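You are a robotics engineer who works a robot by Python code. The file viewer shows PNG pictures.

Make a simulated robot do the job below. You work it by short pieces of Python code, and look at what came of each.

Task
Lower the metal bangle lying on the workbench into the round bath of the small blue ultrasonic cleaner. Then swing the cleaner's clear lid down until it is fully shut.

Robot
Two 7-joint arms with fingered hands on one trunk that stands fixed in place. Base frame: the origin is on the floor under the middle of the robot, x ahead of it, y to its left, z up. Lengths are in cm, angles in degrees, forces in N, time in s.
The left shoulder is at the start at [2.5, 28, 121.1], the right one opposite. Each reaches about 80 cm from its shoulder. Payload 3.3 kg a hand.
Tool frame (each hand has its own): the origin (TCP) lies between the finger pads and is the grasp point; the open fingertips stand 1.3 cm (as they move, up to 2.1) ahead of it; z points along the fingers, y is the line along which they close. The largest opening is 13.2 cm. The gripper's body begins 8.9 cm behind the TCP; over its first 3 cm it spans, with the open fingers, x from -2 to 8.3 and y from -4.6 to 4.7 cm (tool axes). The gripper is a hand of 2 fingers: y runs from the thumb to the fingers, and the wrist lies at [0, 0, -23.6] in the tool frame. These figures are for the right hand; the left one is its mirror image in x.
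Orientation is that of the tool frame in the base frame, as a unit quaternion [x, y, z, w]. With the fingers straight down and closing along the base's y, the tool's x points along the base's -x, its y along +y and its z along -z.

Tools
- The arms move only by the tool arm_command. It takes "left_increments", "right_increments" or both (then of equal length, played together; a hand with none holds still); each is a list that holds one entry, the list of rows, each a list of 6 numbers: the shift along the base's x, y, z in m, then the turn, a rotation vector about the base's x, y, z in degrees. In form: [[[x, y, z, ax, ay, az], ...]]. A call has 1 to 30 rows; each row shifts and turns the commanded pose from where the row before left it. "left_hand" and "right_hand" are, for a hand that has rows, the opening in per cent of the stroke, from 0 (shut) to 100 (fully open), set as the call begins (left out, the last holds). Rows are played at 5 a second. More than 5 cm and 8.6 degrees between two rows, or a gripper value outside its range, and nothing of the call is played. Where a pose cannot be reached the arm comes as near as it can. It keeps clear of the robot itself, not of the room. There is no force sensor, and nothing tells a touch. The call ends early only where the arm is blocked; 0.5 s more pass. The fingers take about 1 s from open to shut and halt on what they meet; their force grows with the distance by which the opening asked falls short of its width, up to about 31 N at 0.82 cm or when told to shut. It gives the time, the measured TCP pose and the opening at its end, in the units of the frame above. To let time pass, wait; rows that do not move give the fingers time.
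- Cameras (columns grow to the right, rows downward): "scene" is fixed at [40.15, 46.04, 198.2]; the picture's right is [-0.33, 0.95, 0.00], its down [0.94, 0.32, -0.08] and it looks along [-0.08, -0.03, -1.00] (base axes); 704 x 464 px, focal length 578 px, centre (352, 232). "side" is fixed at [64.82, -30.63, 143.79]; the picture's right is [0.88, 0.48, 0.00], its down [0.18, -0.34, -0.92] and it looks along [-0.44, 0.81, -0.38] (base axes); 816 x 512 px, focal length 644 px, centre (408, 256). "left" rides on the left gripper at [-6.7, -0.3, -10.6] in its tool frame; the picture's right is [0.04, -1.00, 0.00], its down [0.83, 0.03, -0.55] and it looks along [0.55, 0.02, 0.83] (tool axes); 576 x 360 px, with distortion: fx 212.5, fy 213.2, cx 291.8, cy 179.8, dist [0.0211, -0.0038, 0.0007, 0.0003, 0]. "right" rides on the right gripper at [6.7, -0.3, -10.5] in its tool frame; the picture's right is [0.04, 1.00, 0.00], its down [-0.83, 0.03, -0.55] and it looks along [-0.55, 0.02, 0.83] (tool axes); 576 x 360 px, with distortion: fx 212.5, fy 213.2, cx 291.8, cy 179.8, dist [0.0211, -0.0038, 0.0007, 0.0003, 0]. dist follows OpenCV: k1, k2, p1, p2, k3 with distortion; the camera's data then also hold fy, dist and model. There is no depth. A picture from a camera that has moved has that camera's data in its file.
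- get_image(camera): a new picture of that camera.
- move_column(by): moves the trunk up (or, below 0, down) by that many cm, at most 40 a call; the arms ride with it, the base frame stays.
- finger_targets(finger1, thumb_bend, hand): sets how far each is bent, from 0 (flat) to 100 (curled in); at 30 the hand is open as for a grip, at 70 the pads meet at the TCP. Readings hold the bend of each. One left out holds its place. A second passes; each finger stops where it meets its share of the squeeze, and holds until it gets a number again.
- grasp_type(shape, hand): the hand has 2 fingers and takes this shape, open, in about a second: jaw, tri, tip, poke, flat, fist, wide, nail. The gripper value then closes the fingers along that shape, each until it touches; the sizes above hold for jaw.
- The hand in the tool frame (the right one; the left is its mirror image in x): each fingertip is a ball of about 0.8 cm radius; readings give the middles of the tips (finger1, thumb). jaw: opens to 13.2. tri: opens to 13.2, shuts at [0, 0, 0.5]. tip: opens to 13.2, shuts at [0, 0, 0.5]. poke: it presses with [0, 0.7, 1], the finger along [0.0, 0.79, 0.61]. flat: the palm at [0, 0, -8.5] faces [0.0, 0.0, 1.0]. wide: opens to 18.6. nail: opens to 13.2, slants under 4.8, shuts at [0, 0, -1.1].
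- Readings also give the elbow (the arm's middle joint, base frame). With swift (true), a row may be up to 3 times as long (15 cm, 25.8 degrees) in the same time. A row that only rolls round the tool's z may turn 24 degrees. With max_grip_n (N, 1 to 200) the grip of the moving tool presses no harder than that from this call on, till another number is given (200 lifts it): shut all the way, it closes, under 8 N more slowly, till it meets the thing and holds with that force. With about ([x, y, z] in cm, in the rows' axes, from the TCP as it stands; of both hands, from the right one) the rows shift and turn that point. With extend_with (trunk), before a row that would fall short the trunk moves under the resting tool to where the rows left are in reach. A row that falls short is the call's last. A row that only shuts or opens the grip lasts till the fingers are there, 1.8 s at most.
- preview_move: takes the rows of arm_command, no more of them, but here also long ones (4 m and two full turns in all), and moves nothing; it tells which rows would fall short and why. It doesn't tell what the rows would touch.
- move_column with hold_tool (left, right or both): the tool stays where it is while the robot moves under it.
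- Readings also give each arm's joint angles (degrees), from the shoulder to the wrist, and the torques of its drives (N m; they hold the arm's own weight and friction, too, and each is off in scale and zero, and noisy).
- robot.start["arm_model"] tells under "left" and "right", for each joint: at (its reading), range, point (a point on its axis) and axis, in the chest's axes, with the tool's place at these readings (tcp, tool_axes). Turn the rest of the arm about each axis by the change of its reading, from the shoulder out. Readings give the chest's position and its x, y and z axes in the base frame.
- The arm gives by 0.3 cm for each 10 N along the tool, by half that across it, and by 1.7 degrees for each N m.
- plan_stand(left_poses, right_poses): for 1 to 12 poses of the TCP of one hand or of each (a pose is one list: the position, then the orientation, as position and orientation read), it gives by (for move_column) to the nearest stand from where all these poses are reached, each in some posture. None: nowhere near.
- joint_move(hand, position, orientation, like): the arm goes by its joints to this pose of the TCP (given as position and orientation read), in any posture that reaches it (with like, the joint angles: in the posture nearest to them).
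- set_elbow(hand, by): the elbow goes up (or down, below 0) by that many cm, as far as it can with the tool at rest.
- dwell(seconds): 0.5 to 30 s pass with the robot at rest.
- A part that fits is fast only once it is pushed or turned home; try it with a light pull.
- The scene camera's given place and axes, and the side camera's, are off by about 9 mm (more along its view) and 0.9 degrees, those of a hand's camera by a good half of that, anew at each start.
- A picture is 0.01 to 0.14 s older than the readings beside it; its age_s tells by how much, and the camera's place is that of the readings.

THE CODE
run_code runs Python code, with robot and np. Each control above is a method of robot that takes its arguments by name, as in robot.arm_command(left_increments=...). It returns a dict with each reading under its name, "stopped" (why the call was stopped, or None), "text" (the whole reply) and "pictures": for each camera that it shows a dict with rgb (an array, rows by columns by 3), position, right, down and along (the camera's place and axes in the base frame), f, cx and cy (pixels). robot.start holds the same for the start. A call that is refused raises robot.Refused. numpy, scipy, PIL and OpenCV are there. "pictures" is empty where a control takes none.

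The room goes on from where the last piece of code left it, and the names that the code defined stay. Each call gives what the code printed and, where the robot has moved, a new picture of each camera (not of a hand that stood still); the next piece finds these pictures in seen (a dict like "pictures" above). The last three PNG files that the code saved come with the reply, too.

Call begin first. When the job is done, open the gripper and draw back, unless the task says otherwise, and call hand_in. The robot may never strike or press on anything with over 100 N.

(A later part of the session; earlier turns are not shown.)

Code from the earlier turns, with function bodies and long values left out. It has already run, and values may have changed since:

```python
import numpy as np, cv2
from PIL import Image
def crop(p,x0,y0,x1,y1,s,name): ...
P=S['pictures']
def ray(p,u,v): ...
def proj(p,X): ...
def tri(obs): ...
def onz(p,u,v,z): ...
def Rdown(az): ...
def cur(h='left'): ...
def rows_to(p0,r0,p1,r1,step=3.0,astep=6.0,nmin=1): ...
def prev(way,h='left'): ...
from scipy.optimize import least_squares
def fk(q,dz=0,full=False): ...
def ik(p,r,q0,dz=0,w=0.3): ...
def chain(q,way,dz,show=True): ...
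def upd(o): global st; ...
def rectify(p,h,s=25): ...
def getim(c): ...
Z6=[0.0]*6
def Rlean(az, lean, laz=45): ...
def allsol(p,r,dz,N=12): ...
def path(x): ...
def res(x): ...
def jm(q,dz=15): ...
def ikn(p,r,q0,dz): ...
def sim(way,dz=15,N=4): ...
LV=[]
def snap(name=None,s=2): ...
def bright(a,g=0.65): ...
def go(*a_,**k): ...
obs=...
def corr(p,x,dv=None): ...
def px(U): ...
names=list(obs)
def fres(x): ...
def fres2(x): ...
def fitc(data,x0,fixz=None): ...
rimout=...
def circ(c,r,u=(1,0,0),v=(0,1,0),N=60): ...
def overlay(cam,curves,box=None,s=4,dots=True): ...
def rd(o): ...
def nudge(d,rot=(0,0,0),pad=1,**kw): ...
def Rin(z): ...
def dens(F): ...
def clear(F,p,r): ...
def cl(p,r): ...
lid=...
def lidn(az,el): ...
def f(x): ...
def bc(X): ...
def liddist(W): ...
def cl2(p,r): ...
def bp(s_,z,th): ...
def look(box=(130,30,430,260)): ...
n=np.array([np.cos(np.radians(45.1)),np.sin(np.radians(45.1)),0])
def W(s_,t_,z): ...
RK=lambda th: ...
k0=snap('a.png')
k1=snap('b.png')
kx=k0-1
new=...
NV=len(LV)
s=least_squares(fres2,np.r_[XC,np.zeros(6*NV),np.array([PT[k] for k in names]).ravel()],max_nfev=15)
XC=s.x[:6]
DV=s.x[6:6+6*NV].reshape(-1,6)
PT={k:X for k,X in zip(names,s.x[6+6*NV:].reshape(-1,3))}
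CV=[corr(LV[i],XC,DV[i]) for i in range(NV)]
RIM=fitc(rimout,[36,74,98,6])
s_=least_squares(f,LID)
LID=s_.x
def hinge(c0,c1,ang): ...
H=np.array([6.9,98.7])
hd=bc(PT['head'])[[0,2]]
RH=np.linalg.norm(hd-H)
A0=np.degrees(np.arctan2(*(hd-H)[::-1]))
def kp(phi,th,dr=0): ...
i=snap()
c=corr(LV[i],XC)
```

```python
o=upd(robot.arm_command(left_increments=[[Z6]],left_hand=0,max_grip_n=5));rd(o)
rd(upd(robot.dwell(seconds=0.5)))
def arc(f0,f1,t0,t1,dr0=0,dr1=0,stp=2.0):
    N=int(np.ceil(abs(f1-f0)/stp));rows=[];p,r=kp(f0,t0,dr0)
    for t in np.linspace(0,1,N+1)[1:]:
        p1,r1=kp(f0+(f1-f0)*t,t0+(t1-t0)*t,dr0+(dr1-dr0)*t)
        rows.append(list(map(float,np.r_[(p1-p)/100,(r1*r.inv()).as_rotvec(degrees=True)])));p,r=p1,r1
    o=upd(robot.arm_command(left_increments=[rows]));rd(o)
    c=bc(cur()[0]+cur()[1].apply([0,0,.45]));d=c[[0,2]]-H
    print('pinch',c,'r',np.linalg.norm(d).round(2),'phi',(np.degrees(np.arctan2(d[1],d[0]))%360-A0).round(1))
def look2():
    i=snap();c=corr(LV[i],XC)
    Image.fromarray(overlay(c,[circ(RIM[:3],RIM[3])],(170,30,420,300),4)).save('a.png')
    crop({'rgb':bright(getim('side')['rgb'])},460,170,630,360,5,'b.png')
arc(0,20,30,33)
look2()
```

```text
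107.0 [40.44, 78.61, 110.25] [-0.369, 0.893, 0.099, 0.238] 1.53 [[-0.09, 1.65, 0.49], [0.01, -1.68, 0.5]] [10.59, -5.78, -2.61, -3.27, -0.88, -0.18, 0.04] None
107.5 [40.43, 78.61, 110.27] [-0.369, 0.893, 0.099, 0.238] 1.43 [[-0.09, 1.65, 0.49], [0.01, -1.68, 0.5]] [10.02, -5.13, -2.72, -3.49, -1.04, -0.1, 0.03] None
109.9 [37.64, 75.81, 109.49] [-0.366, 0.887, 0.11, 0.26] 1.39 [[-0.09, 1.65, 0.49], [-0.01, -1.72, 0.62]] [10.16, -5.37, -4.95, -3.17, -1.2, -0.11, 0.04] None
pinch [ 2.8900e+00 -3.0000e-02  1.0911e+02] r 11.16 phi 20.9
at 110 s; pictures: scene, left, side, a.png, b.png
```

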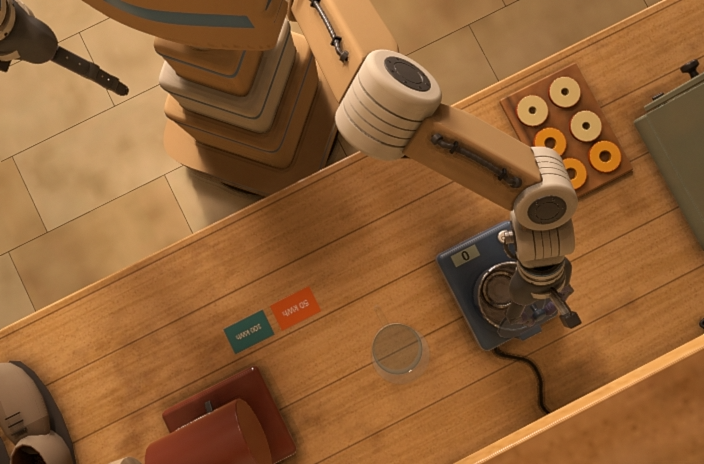

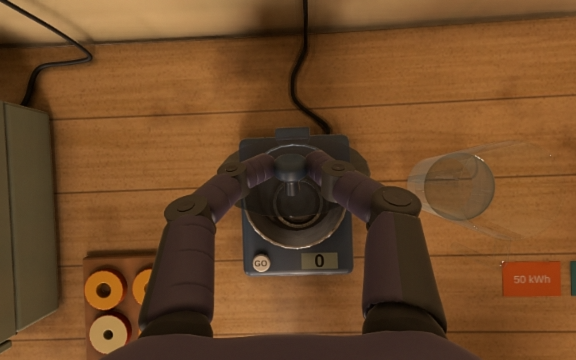

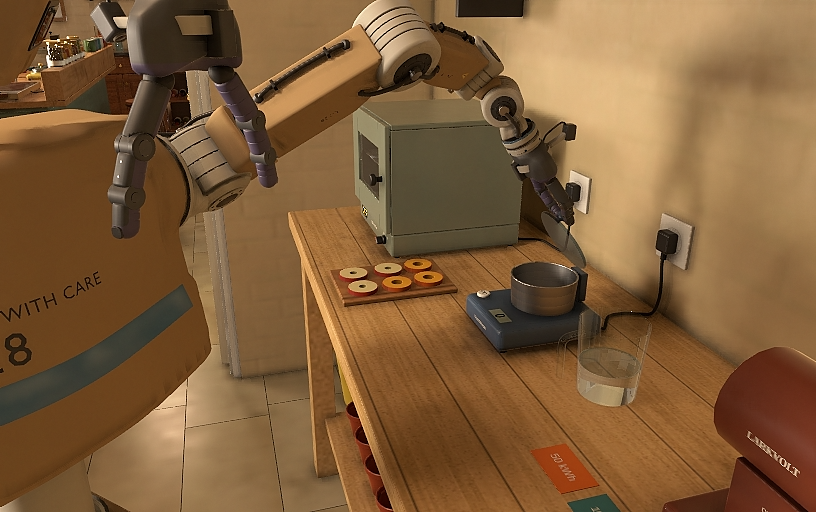

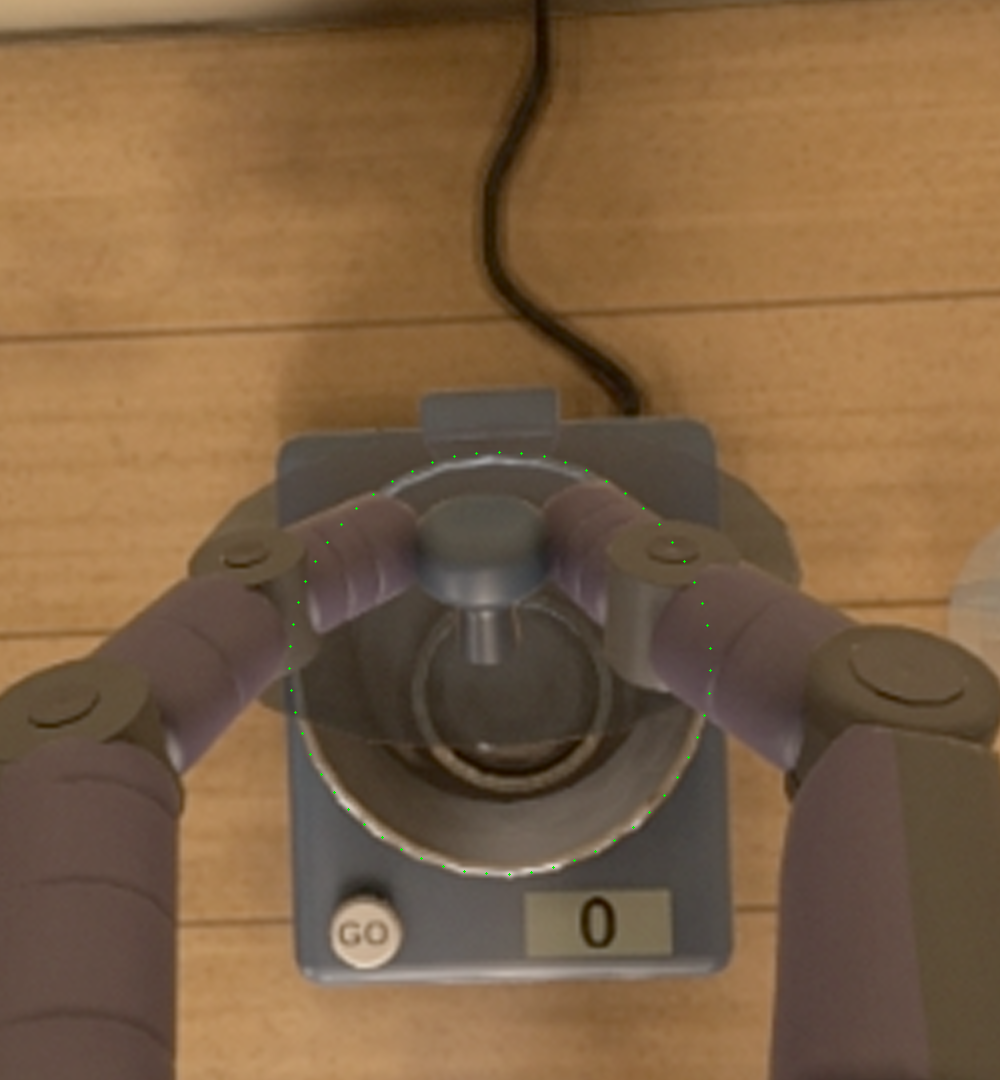

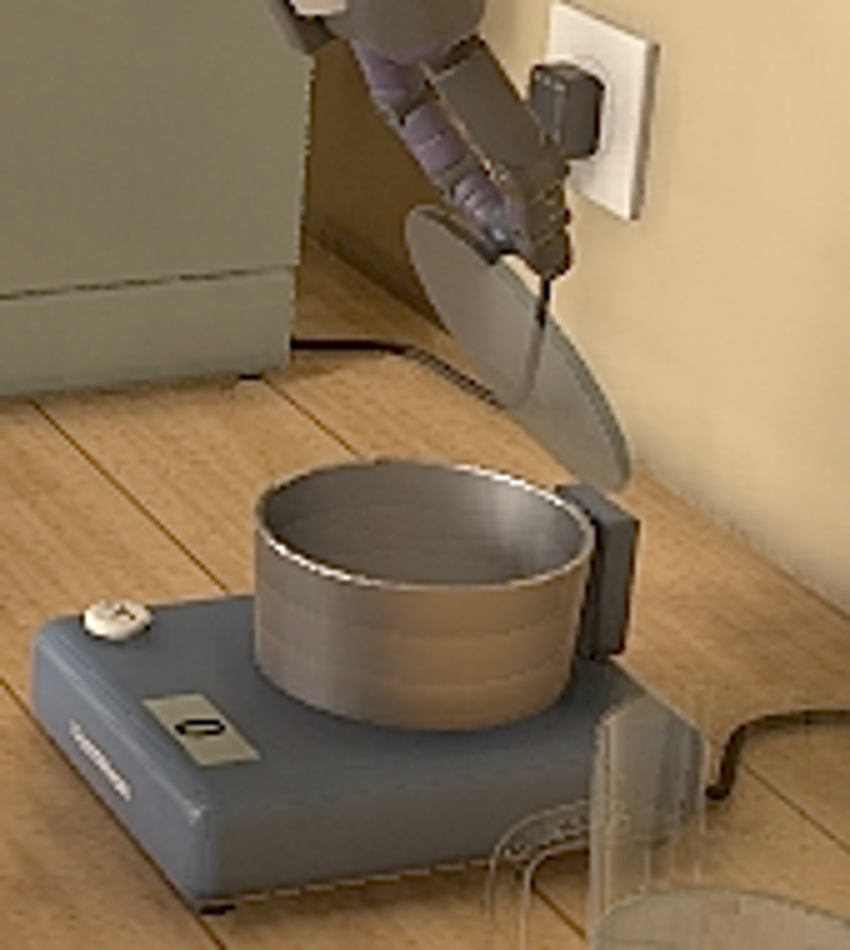

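```python
arc(20,45,33,35,0,0.05)
snap()
arc(45,70,35,35,0.05,0.05)
look2()
```

```text
112.9 [34.66, 72.85, 106.86] [-0.365, 0.881, 0.116, 0.278] 1.31 [[-0.09, 1.65, 0.49], [-0.01, -1.72, 0.62]] [9.34, -4.66, -5.18, -2.41, -0.86, -0.04, 0.02] None
pinch [-1.2900e+00 -1.0000e-02  1.0649e+02] r 11.3 phi 46.2
115.8 [32.8, 71.03, 102.89] [-0.365, 0.881, 0.116, 0.278] 1.4 [[0.1, 1.7, 0.62], [0.01, -1.57, 0.52]] [8.75, -3.32, -5.1, -1.41, -0.87, -0.1, 0.02] None
pinch [-3.8900e+00  3.0000e-02  1.0252e+02] r 11.45 phi 70.3
at 116 s; pictures: scene, left, side, a.png, b.png
```

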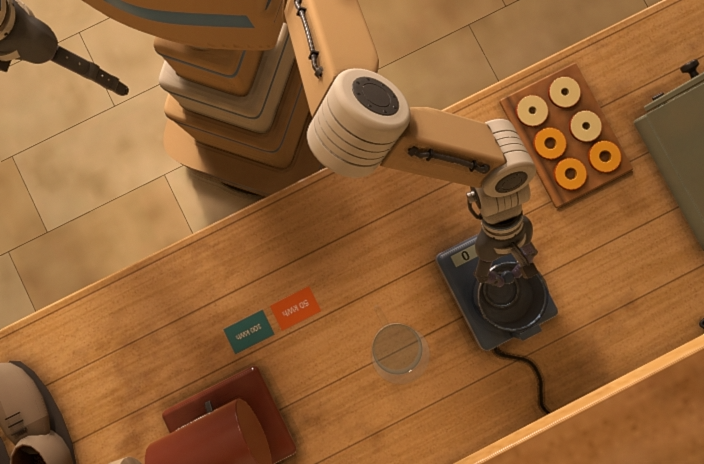

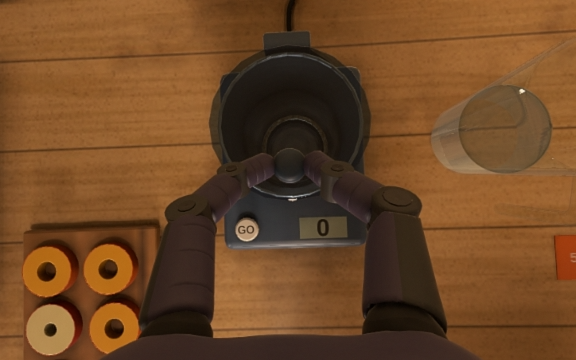

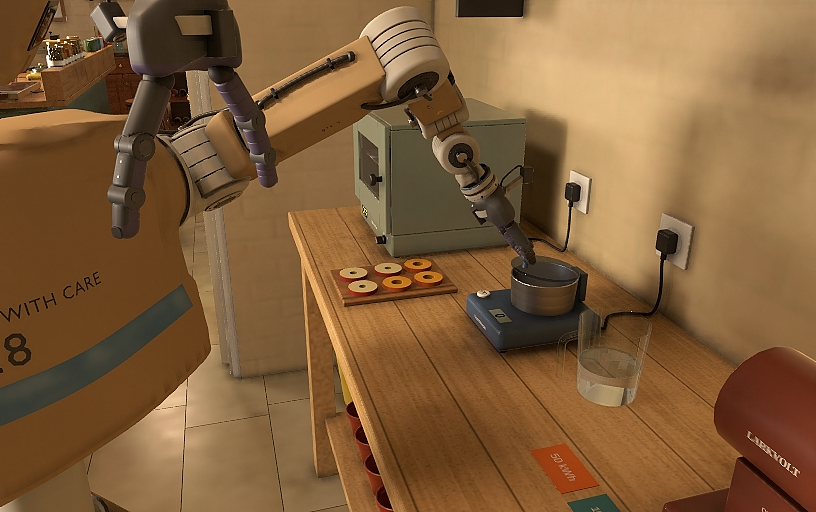

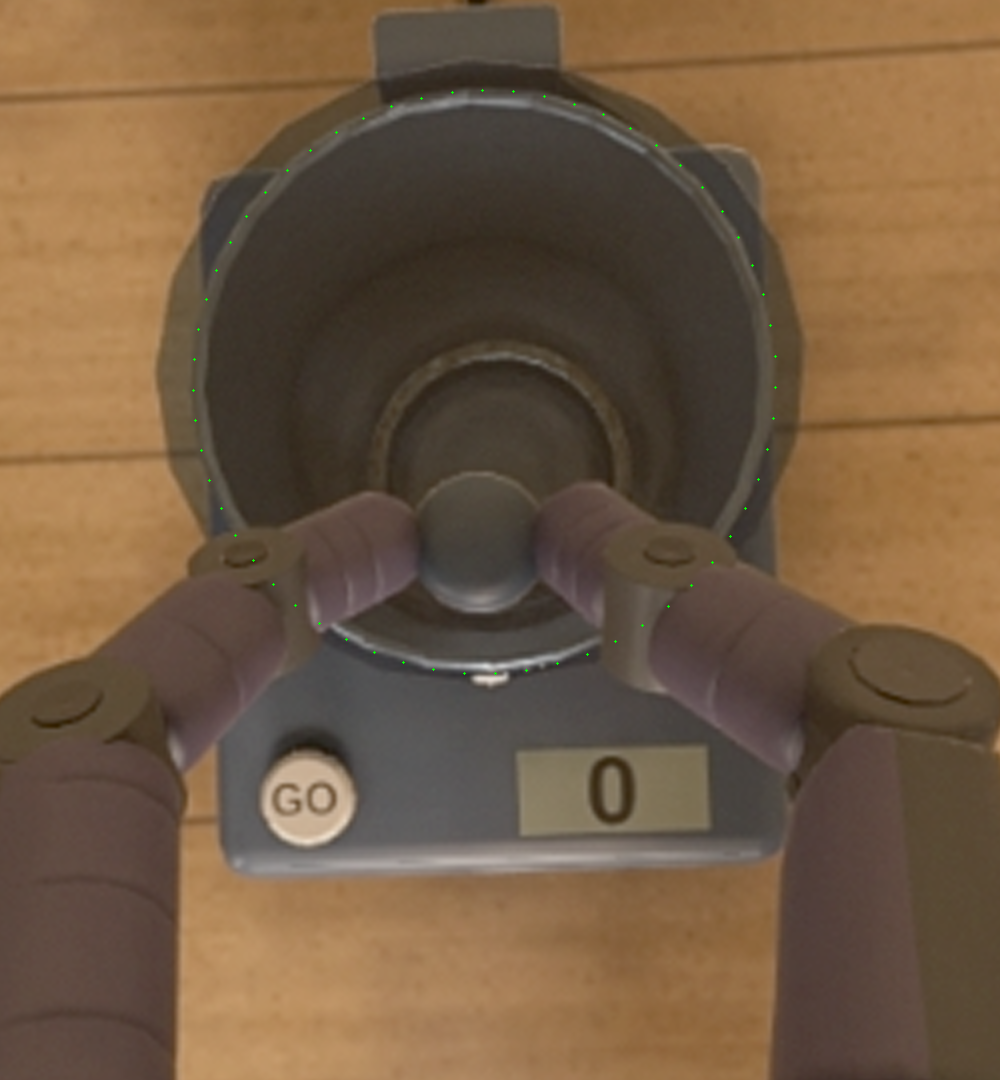

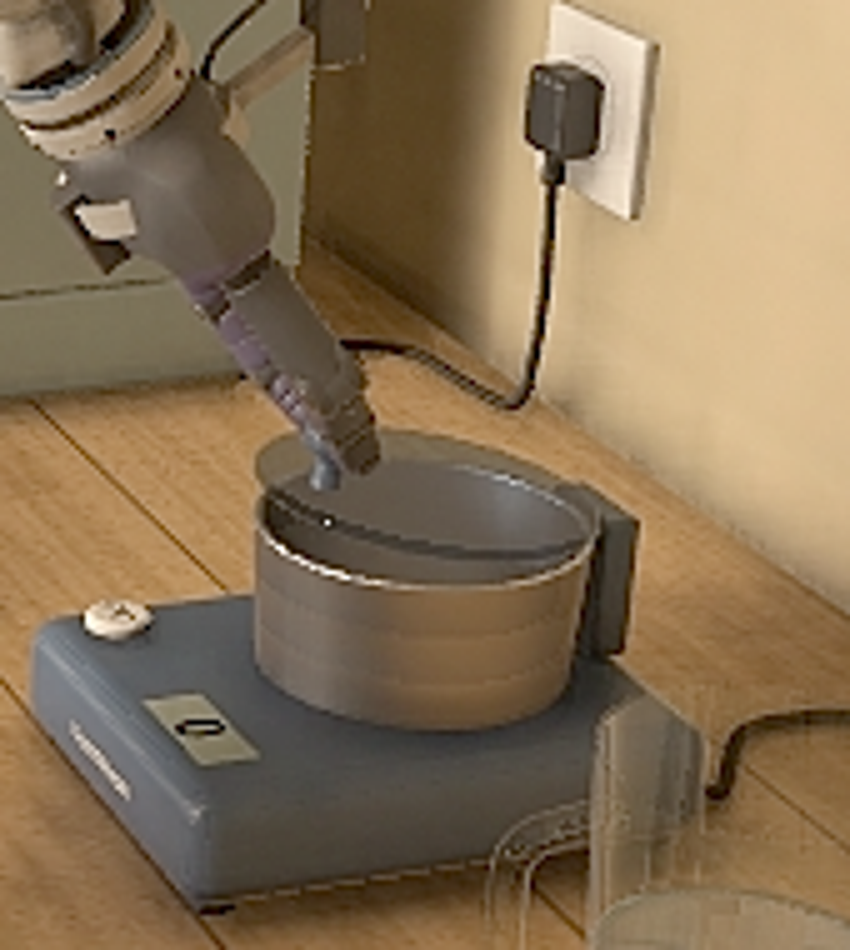

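```python
arc(70,78,35,35,0.05,-0.03,1.3)
arc(78,80,35,35,-0.03,-0.05,1)
arc(80,81.5,35,35,-0.05,-0.05,0.75)
arc(81.5,83,35,35,-0.05,-0.05,0.75)
rd(upd(robot.dwell(seconds=0.5)))
look2()
```

```text
117.6 [32.56, 70.8, 101.56] [-0.363, 0.881, 0.116, 0.279] 1.36 [[0.1, 1.7, 0.62], [0.01, -1.57, 0.52]] [6.39, -2.01, -3.59, -0.45, -0.55, 0.74, 0.01] None
pinch [-4.2300e+00  3.0000e-02  1.0119e+02] r 11.41 phi 77.2
118.3 [32.64, 70.74, 101.46] [-0.362, 0.881, 0.117, 0.282] 1.34 [[0.1, 1.7, 0.62], [0.01, -1.57, 0.52]] [4.76, -1.39, -1.52, 1.11, -0.08, 1.54, 0.0] None
pinch [-4.2100e+00 -7.0000e-02  1.0109e+02] r 11.36 phi 77.7
119.1 [32.44, 70.58, 100.56] [-0.365, 0.881, 0.115, 0.277] 1.21 [[0.0, 1.35, 0.44], [-0.09, -1.39, 0.47]] [8.44, -3.78, -4.33, -1.79, -0.96, -0.45, 0.02] None
pinch [-4.4700e+00 -4.0000e-02  1.0019e+02] r 11.47 phi 82.3
119.9 [32.46, 70.56, 100.54] [-0.365, 0.881, 0.115, 0.279] 1.22 [[0.0, 1.35, 0.44], [0.02, -1.43, 0.44]] [7.23, -1.79, -3.85, -0.76, -0.89, 0.62, -0.05] None
pinch [-4.4700e+00 -6.0000e-02  1.0017e+02] r 11.46 phi 82.4
120.4 [32.46, 70.57, 100.54] [-0.365, 0.881, 0.113, 0.281] 1.23 [[0.0, 1.35, 0.44], [0.02, -1.43, 0.44]] [6.89, -1.97, -3.7, -0.63, -1.01, 0.56, -0.04] None
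at 120 s; pictures: scene, left, side, a.png, b.png
```

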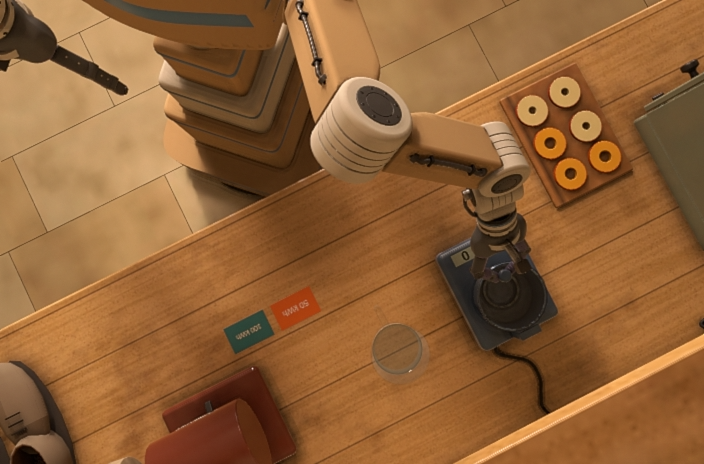

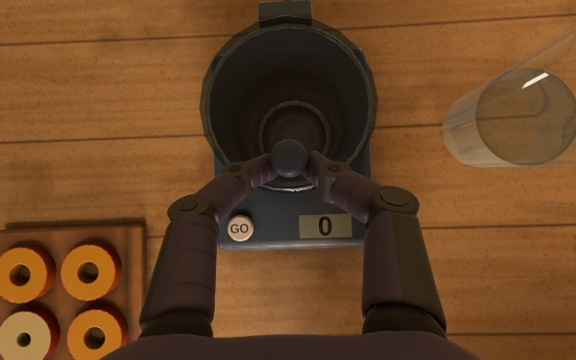

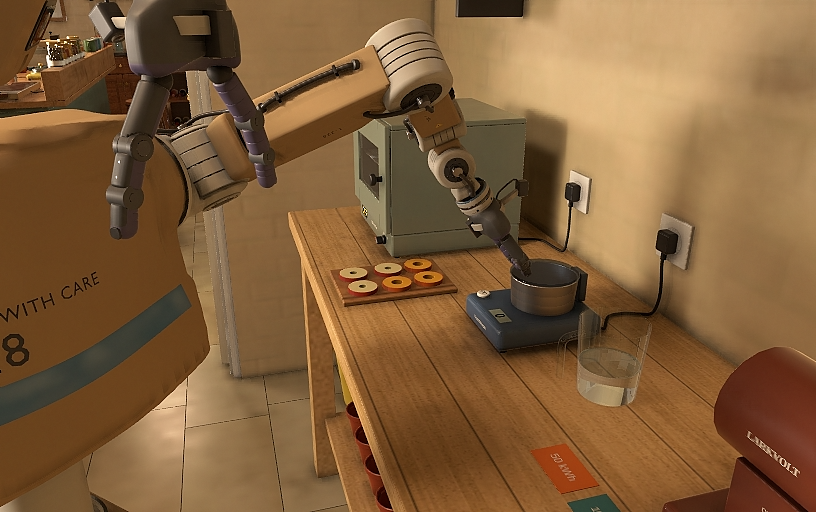

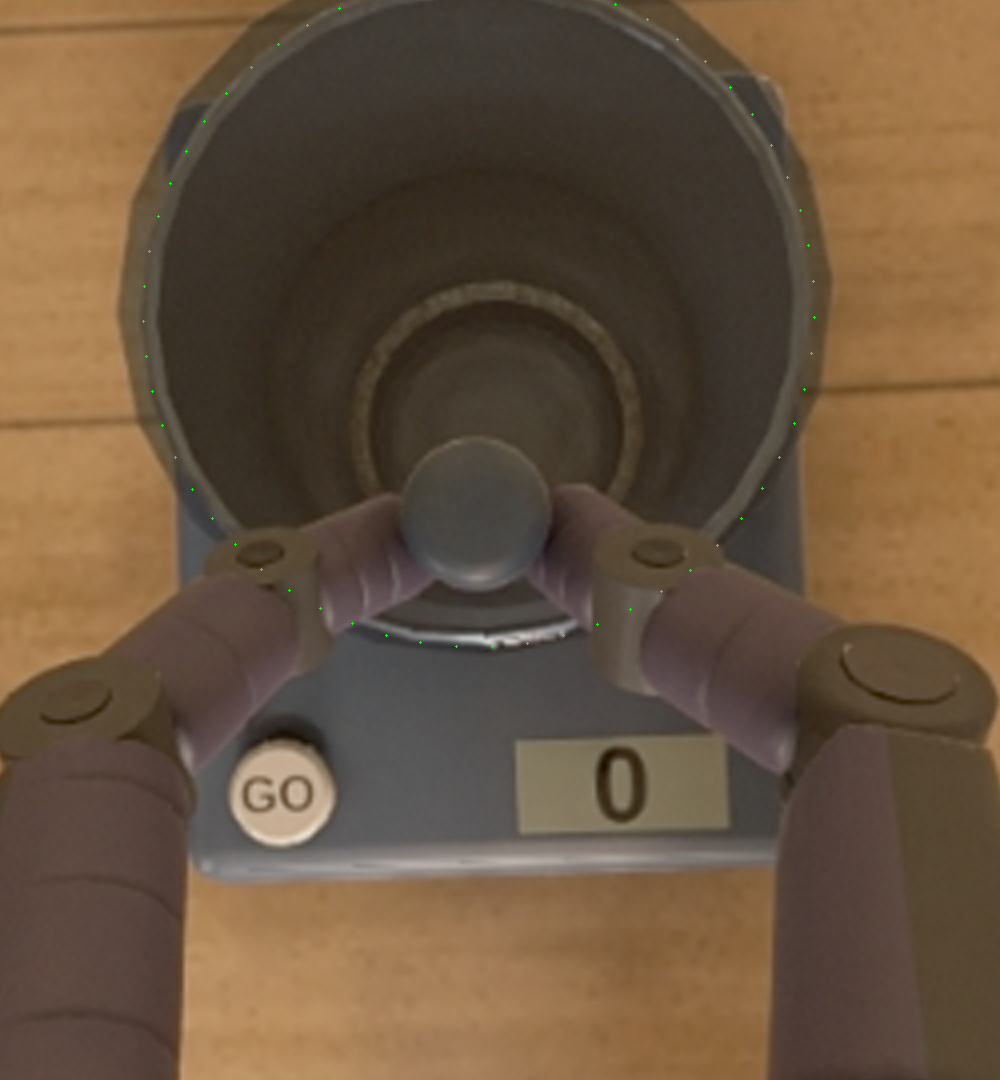

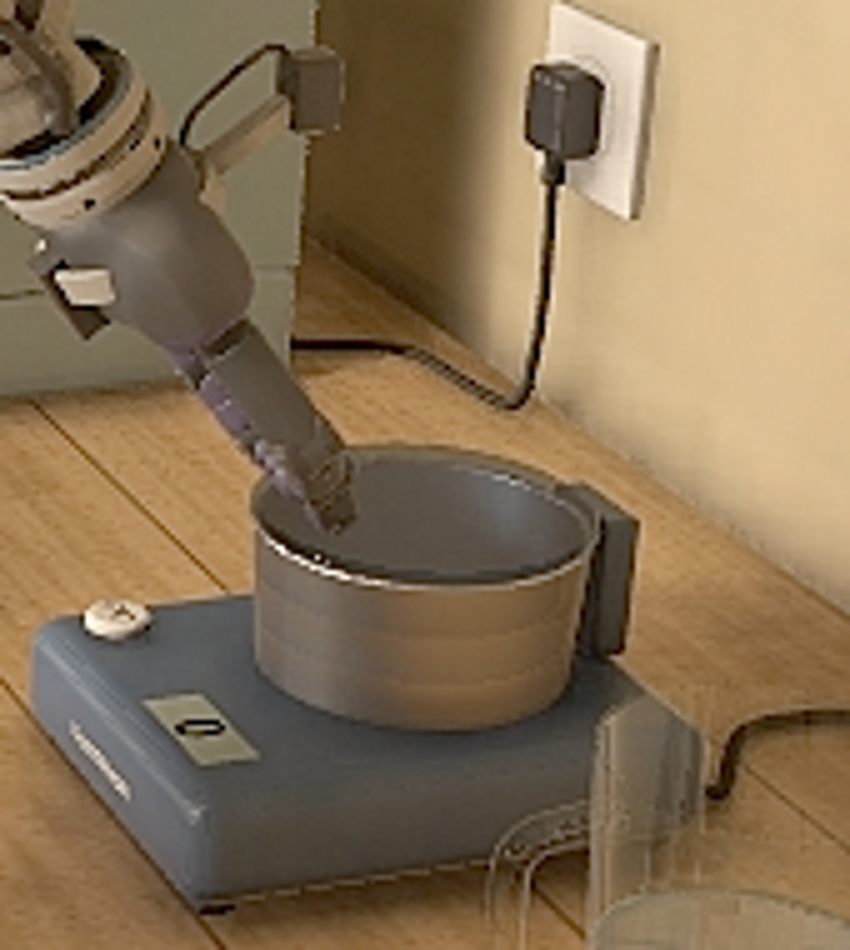

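```python
nudge((0,0,0.2))
o=upd(robot.arm_command(left_increments=[[Z6]],left_hand=36));rd(o)
rd(upd(robot.dwell(seconds=0.5)))
p,r=cur()
go([(p+[0,0,5]-n*1.5,r)],step=1)
ka=snap('a.png')
crop({'rgb':bright(getim('side')['rgb'])},500,235,600,325,10,'b.png')
crop({'rgb':bright(P['side']['rgb'])},500,235,600,325,10,'c.png')
```

```text
120.9 [32.45, 70.57, 100.55] [-0.366, 0.881, 0.114, 0.278] 1.21 [[0.0, 1.35, 0.44], [0.06, -1.44, 0.39]] [8.2, -2.99, -4.53, -1.07, -1.01, 0.07, -0.05] None
122.4 [32.17, 70.47, 100.62] [-0.364, 0.882, 0.117, 0.276] 5.34 [[-0.01, 3.47, 0.55], [0.04, -3.59, 0.56]] [9.33, -4.01, -3.19, -1.77, 0.13, -0.1, 0.09] None
122.9 [32.38, 70.55, 100.53] [-0.365, 0.881, 0.116, 0.277] 4.25 [[0.0, 2.67, 0.37], [-0.03, -2.98, 0.41]] [9.68, -3.46, -3.99, -1.72, -0.05, -0.3, 0.0] None
t 125.2 pos [ 31.39  69.47 105.58] err [ 0.07 -0.02  0.05] 0.0 w 4.91 q [129.1, 18.2, 101.5, 106.9, 52.6, -7.5, -85.5] elb [23.6, 39.9, 140.43]
at 125 s; pictures: scene, left, side, a.png, b.png, c.png
```

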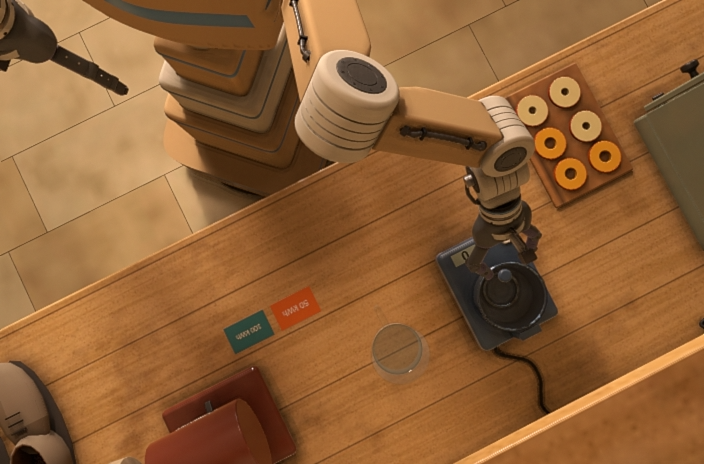

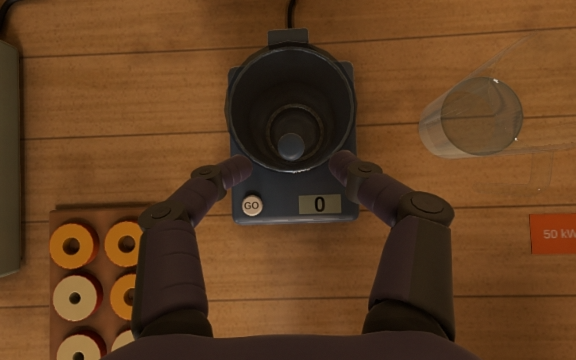

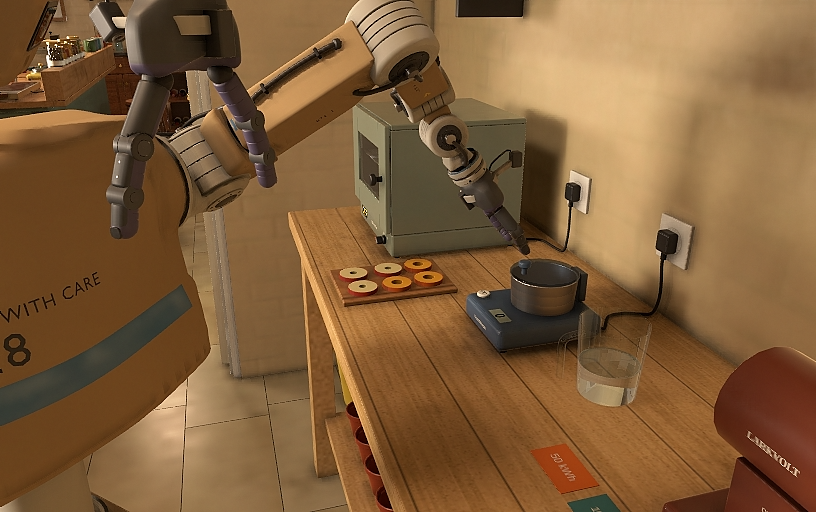

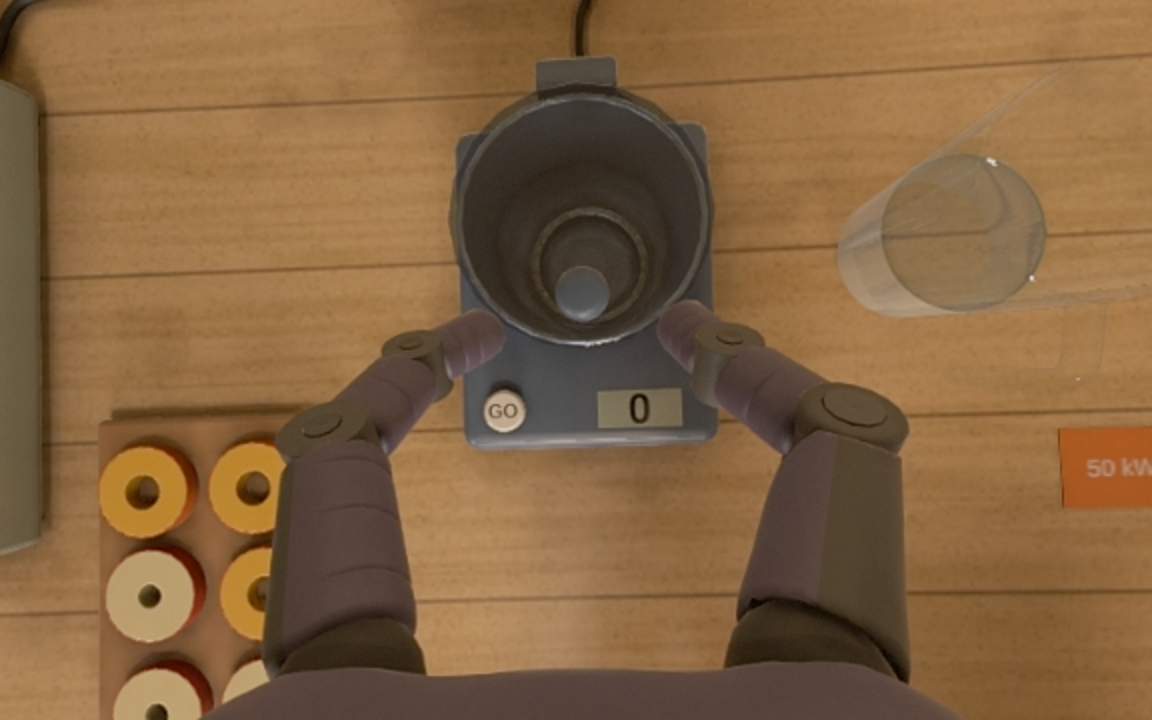

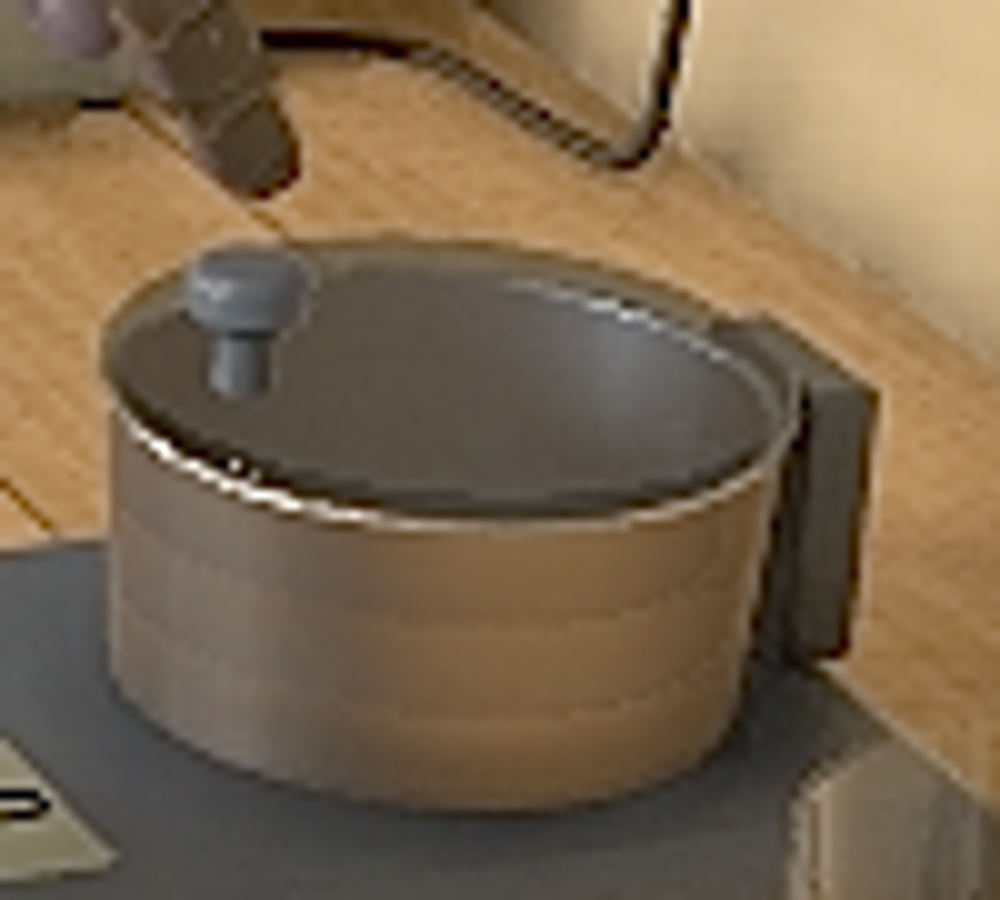

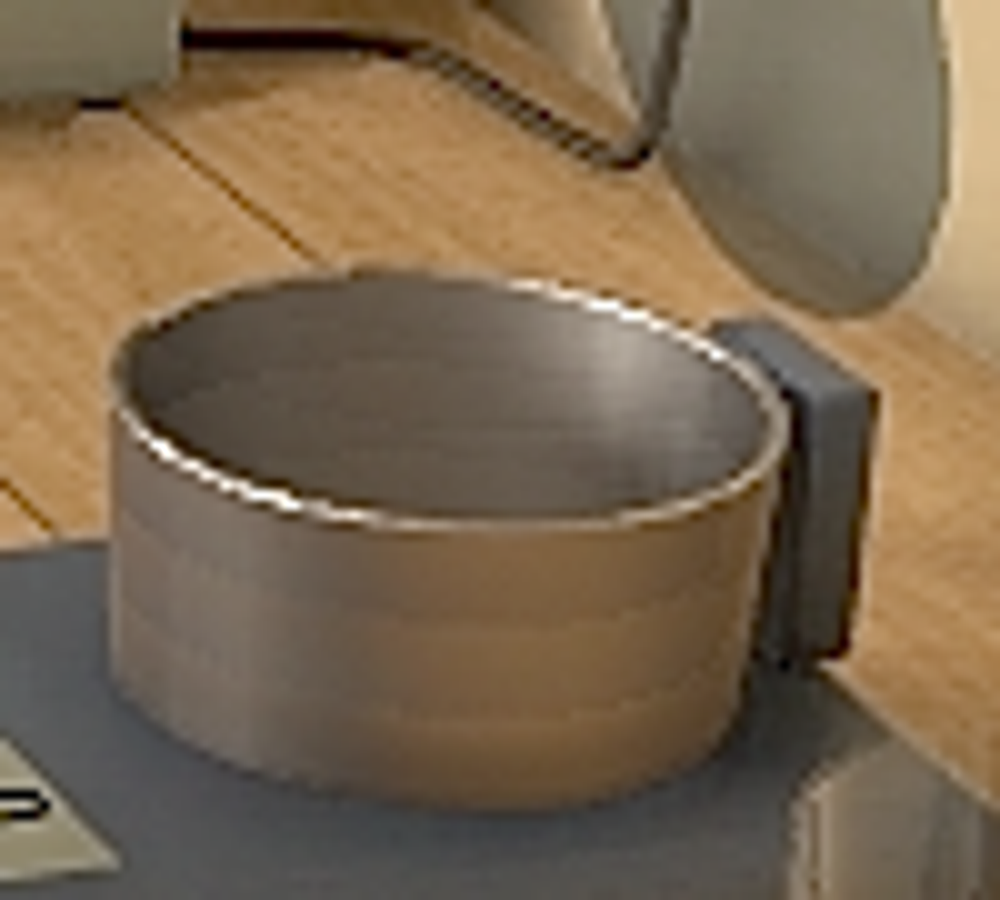

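```python
p,r=cur()
go([(p+[0,0,6]-n*2,r),(np.array([32,56,114.]),RK(40))],step=2,grip=100,max_grip_n=200)
rd(upd(robot.dwell(seconds=2)))
snap('a.png')
s2=getim('side');c2=getim('scene')
Image.fromarray(np.vstack([bright(P['side']['rgb'][220:512,300:816]),bright(s2['rgb'][220:512,300:816])])).resize((1032,1168),Image.BICUBIC).save('b.png')
Image.fromarray(np.hstack([bright(P['scene']['rgb'][200:400,350:600]),bright(c2['rgb'][200:400,350:600])])).resize((1500,600),Image.BICUBIC).save('c.png')
```

```text
t 127.9 pos [ 31.86  56.04 113.98] err [-0.14  0.04 -0.02] 0.28 w 13.1 q [136.9, -13.6, 94.7, 134.9, 55.8, -4.8, -85.0] elb [22.78, 23.87, 144.56]
129.9 [31.87, 56.06, 113.98] [-0.361, 0.869, 0.129, 0.314] 13.1 [[-0.04, 7.36, 0.55], [-0.01, -7.39, 0.5]] [8.58, -1.66, -3.58, -2.85, -0.07, -0.44, 0.05] None
at 130 s; pictures: scene, left, side, a.png, b.png, c.png
```

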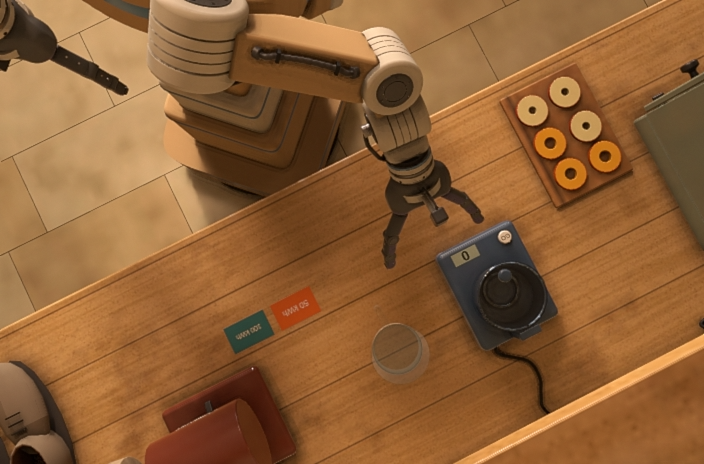

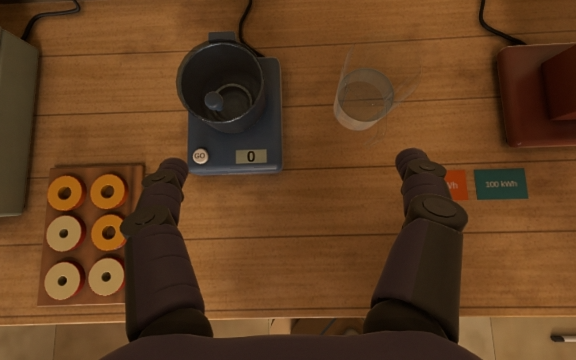

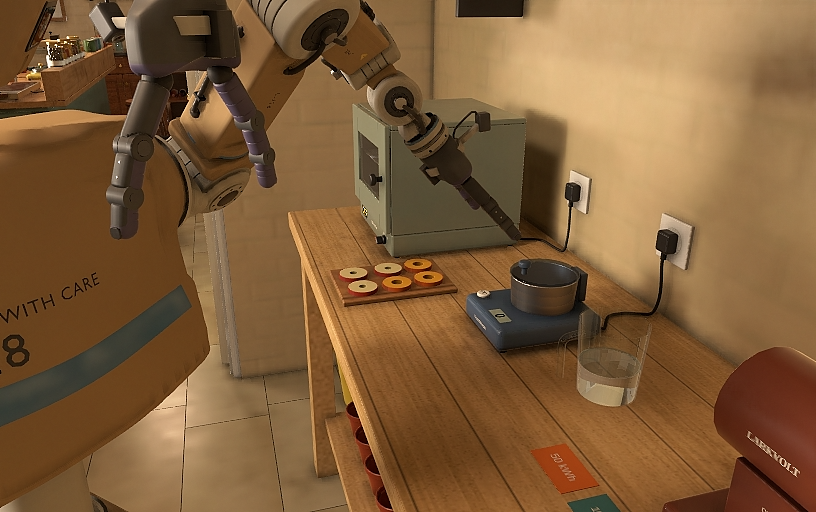

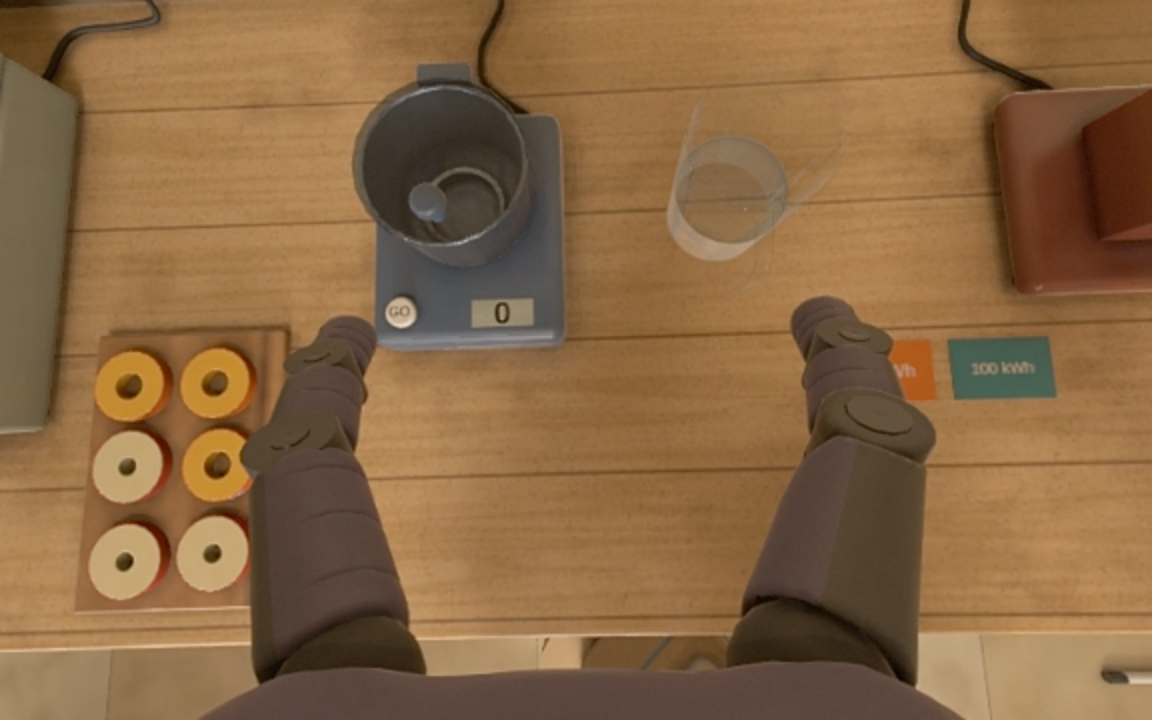

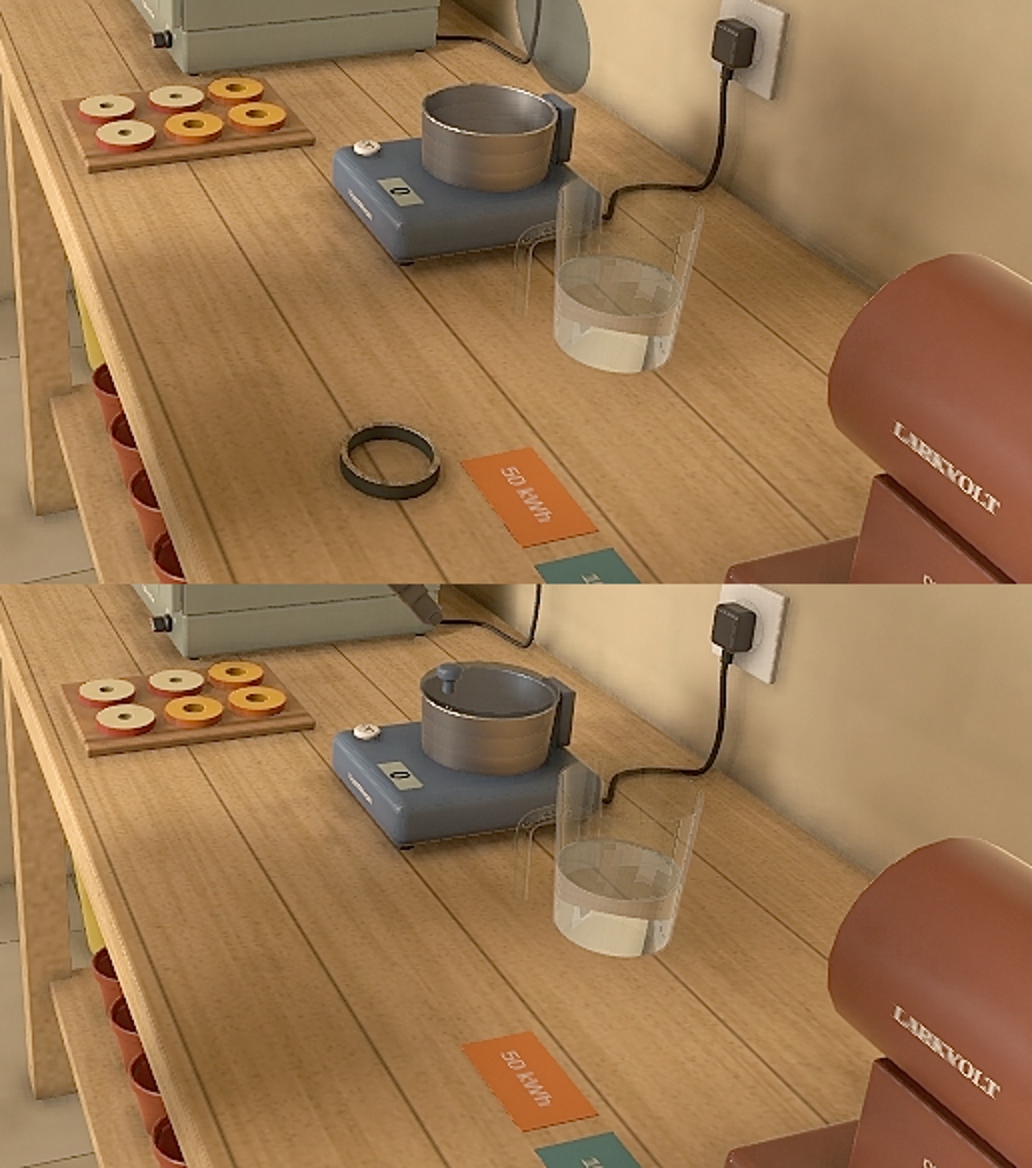

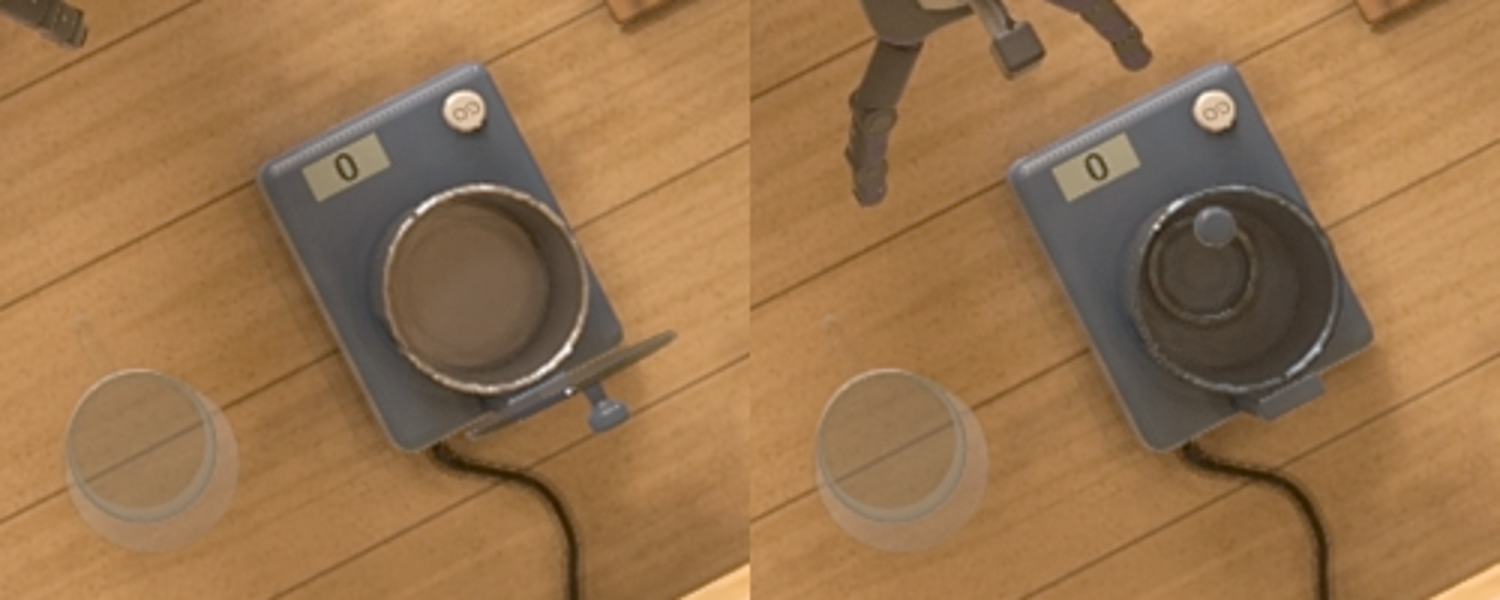

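Request:
hand_in()

```text
Handed in.
```

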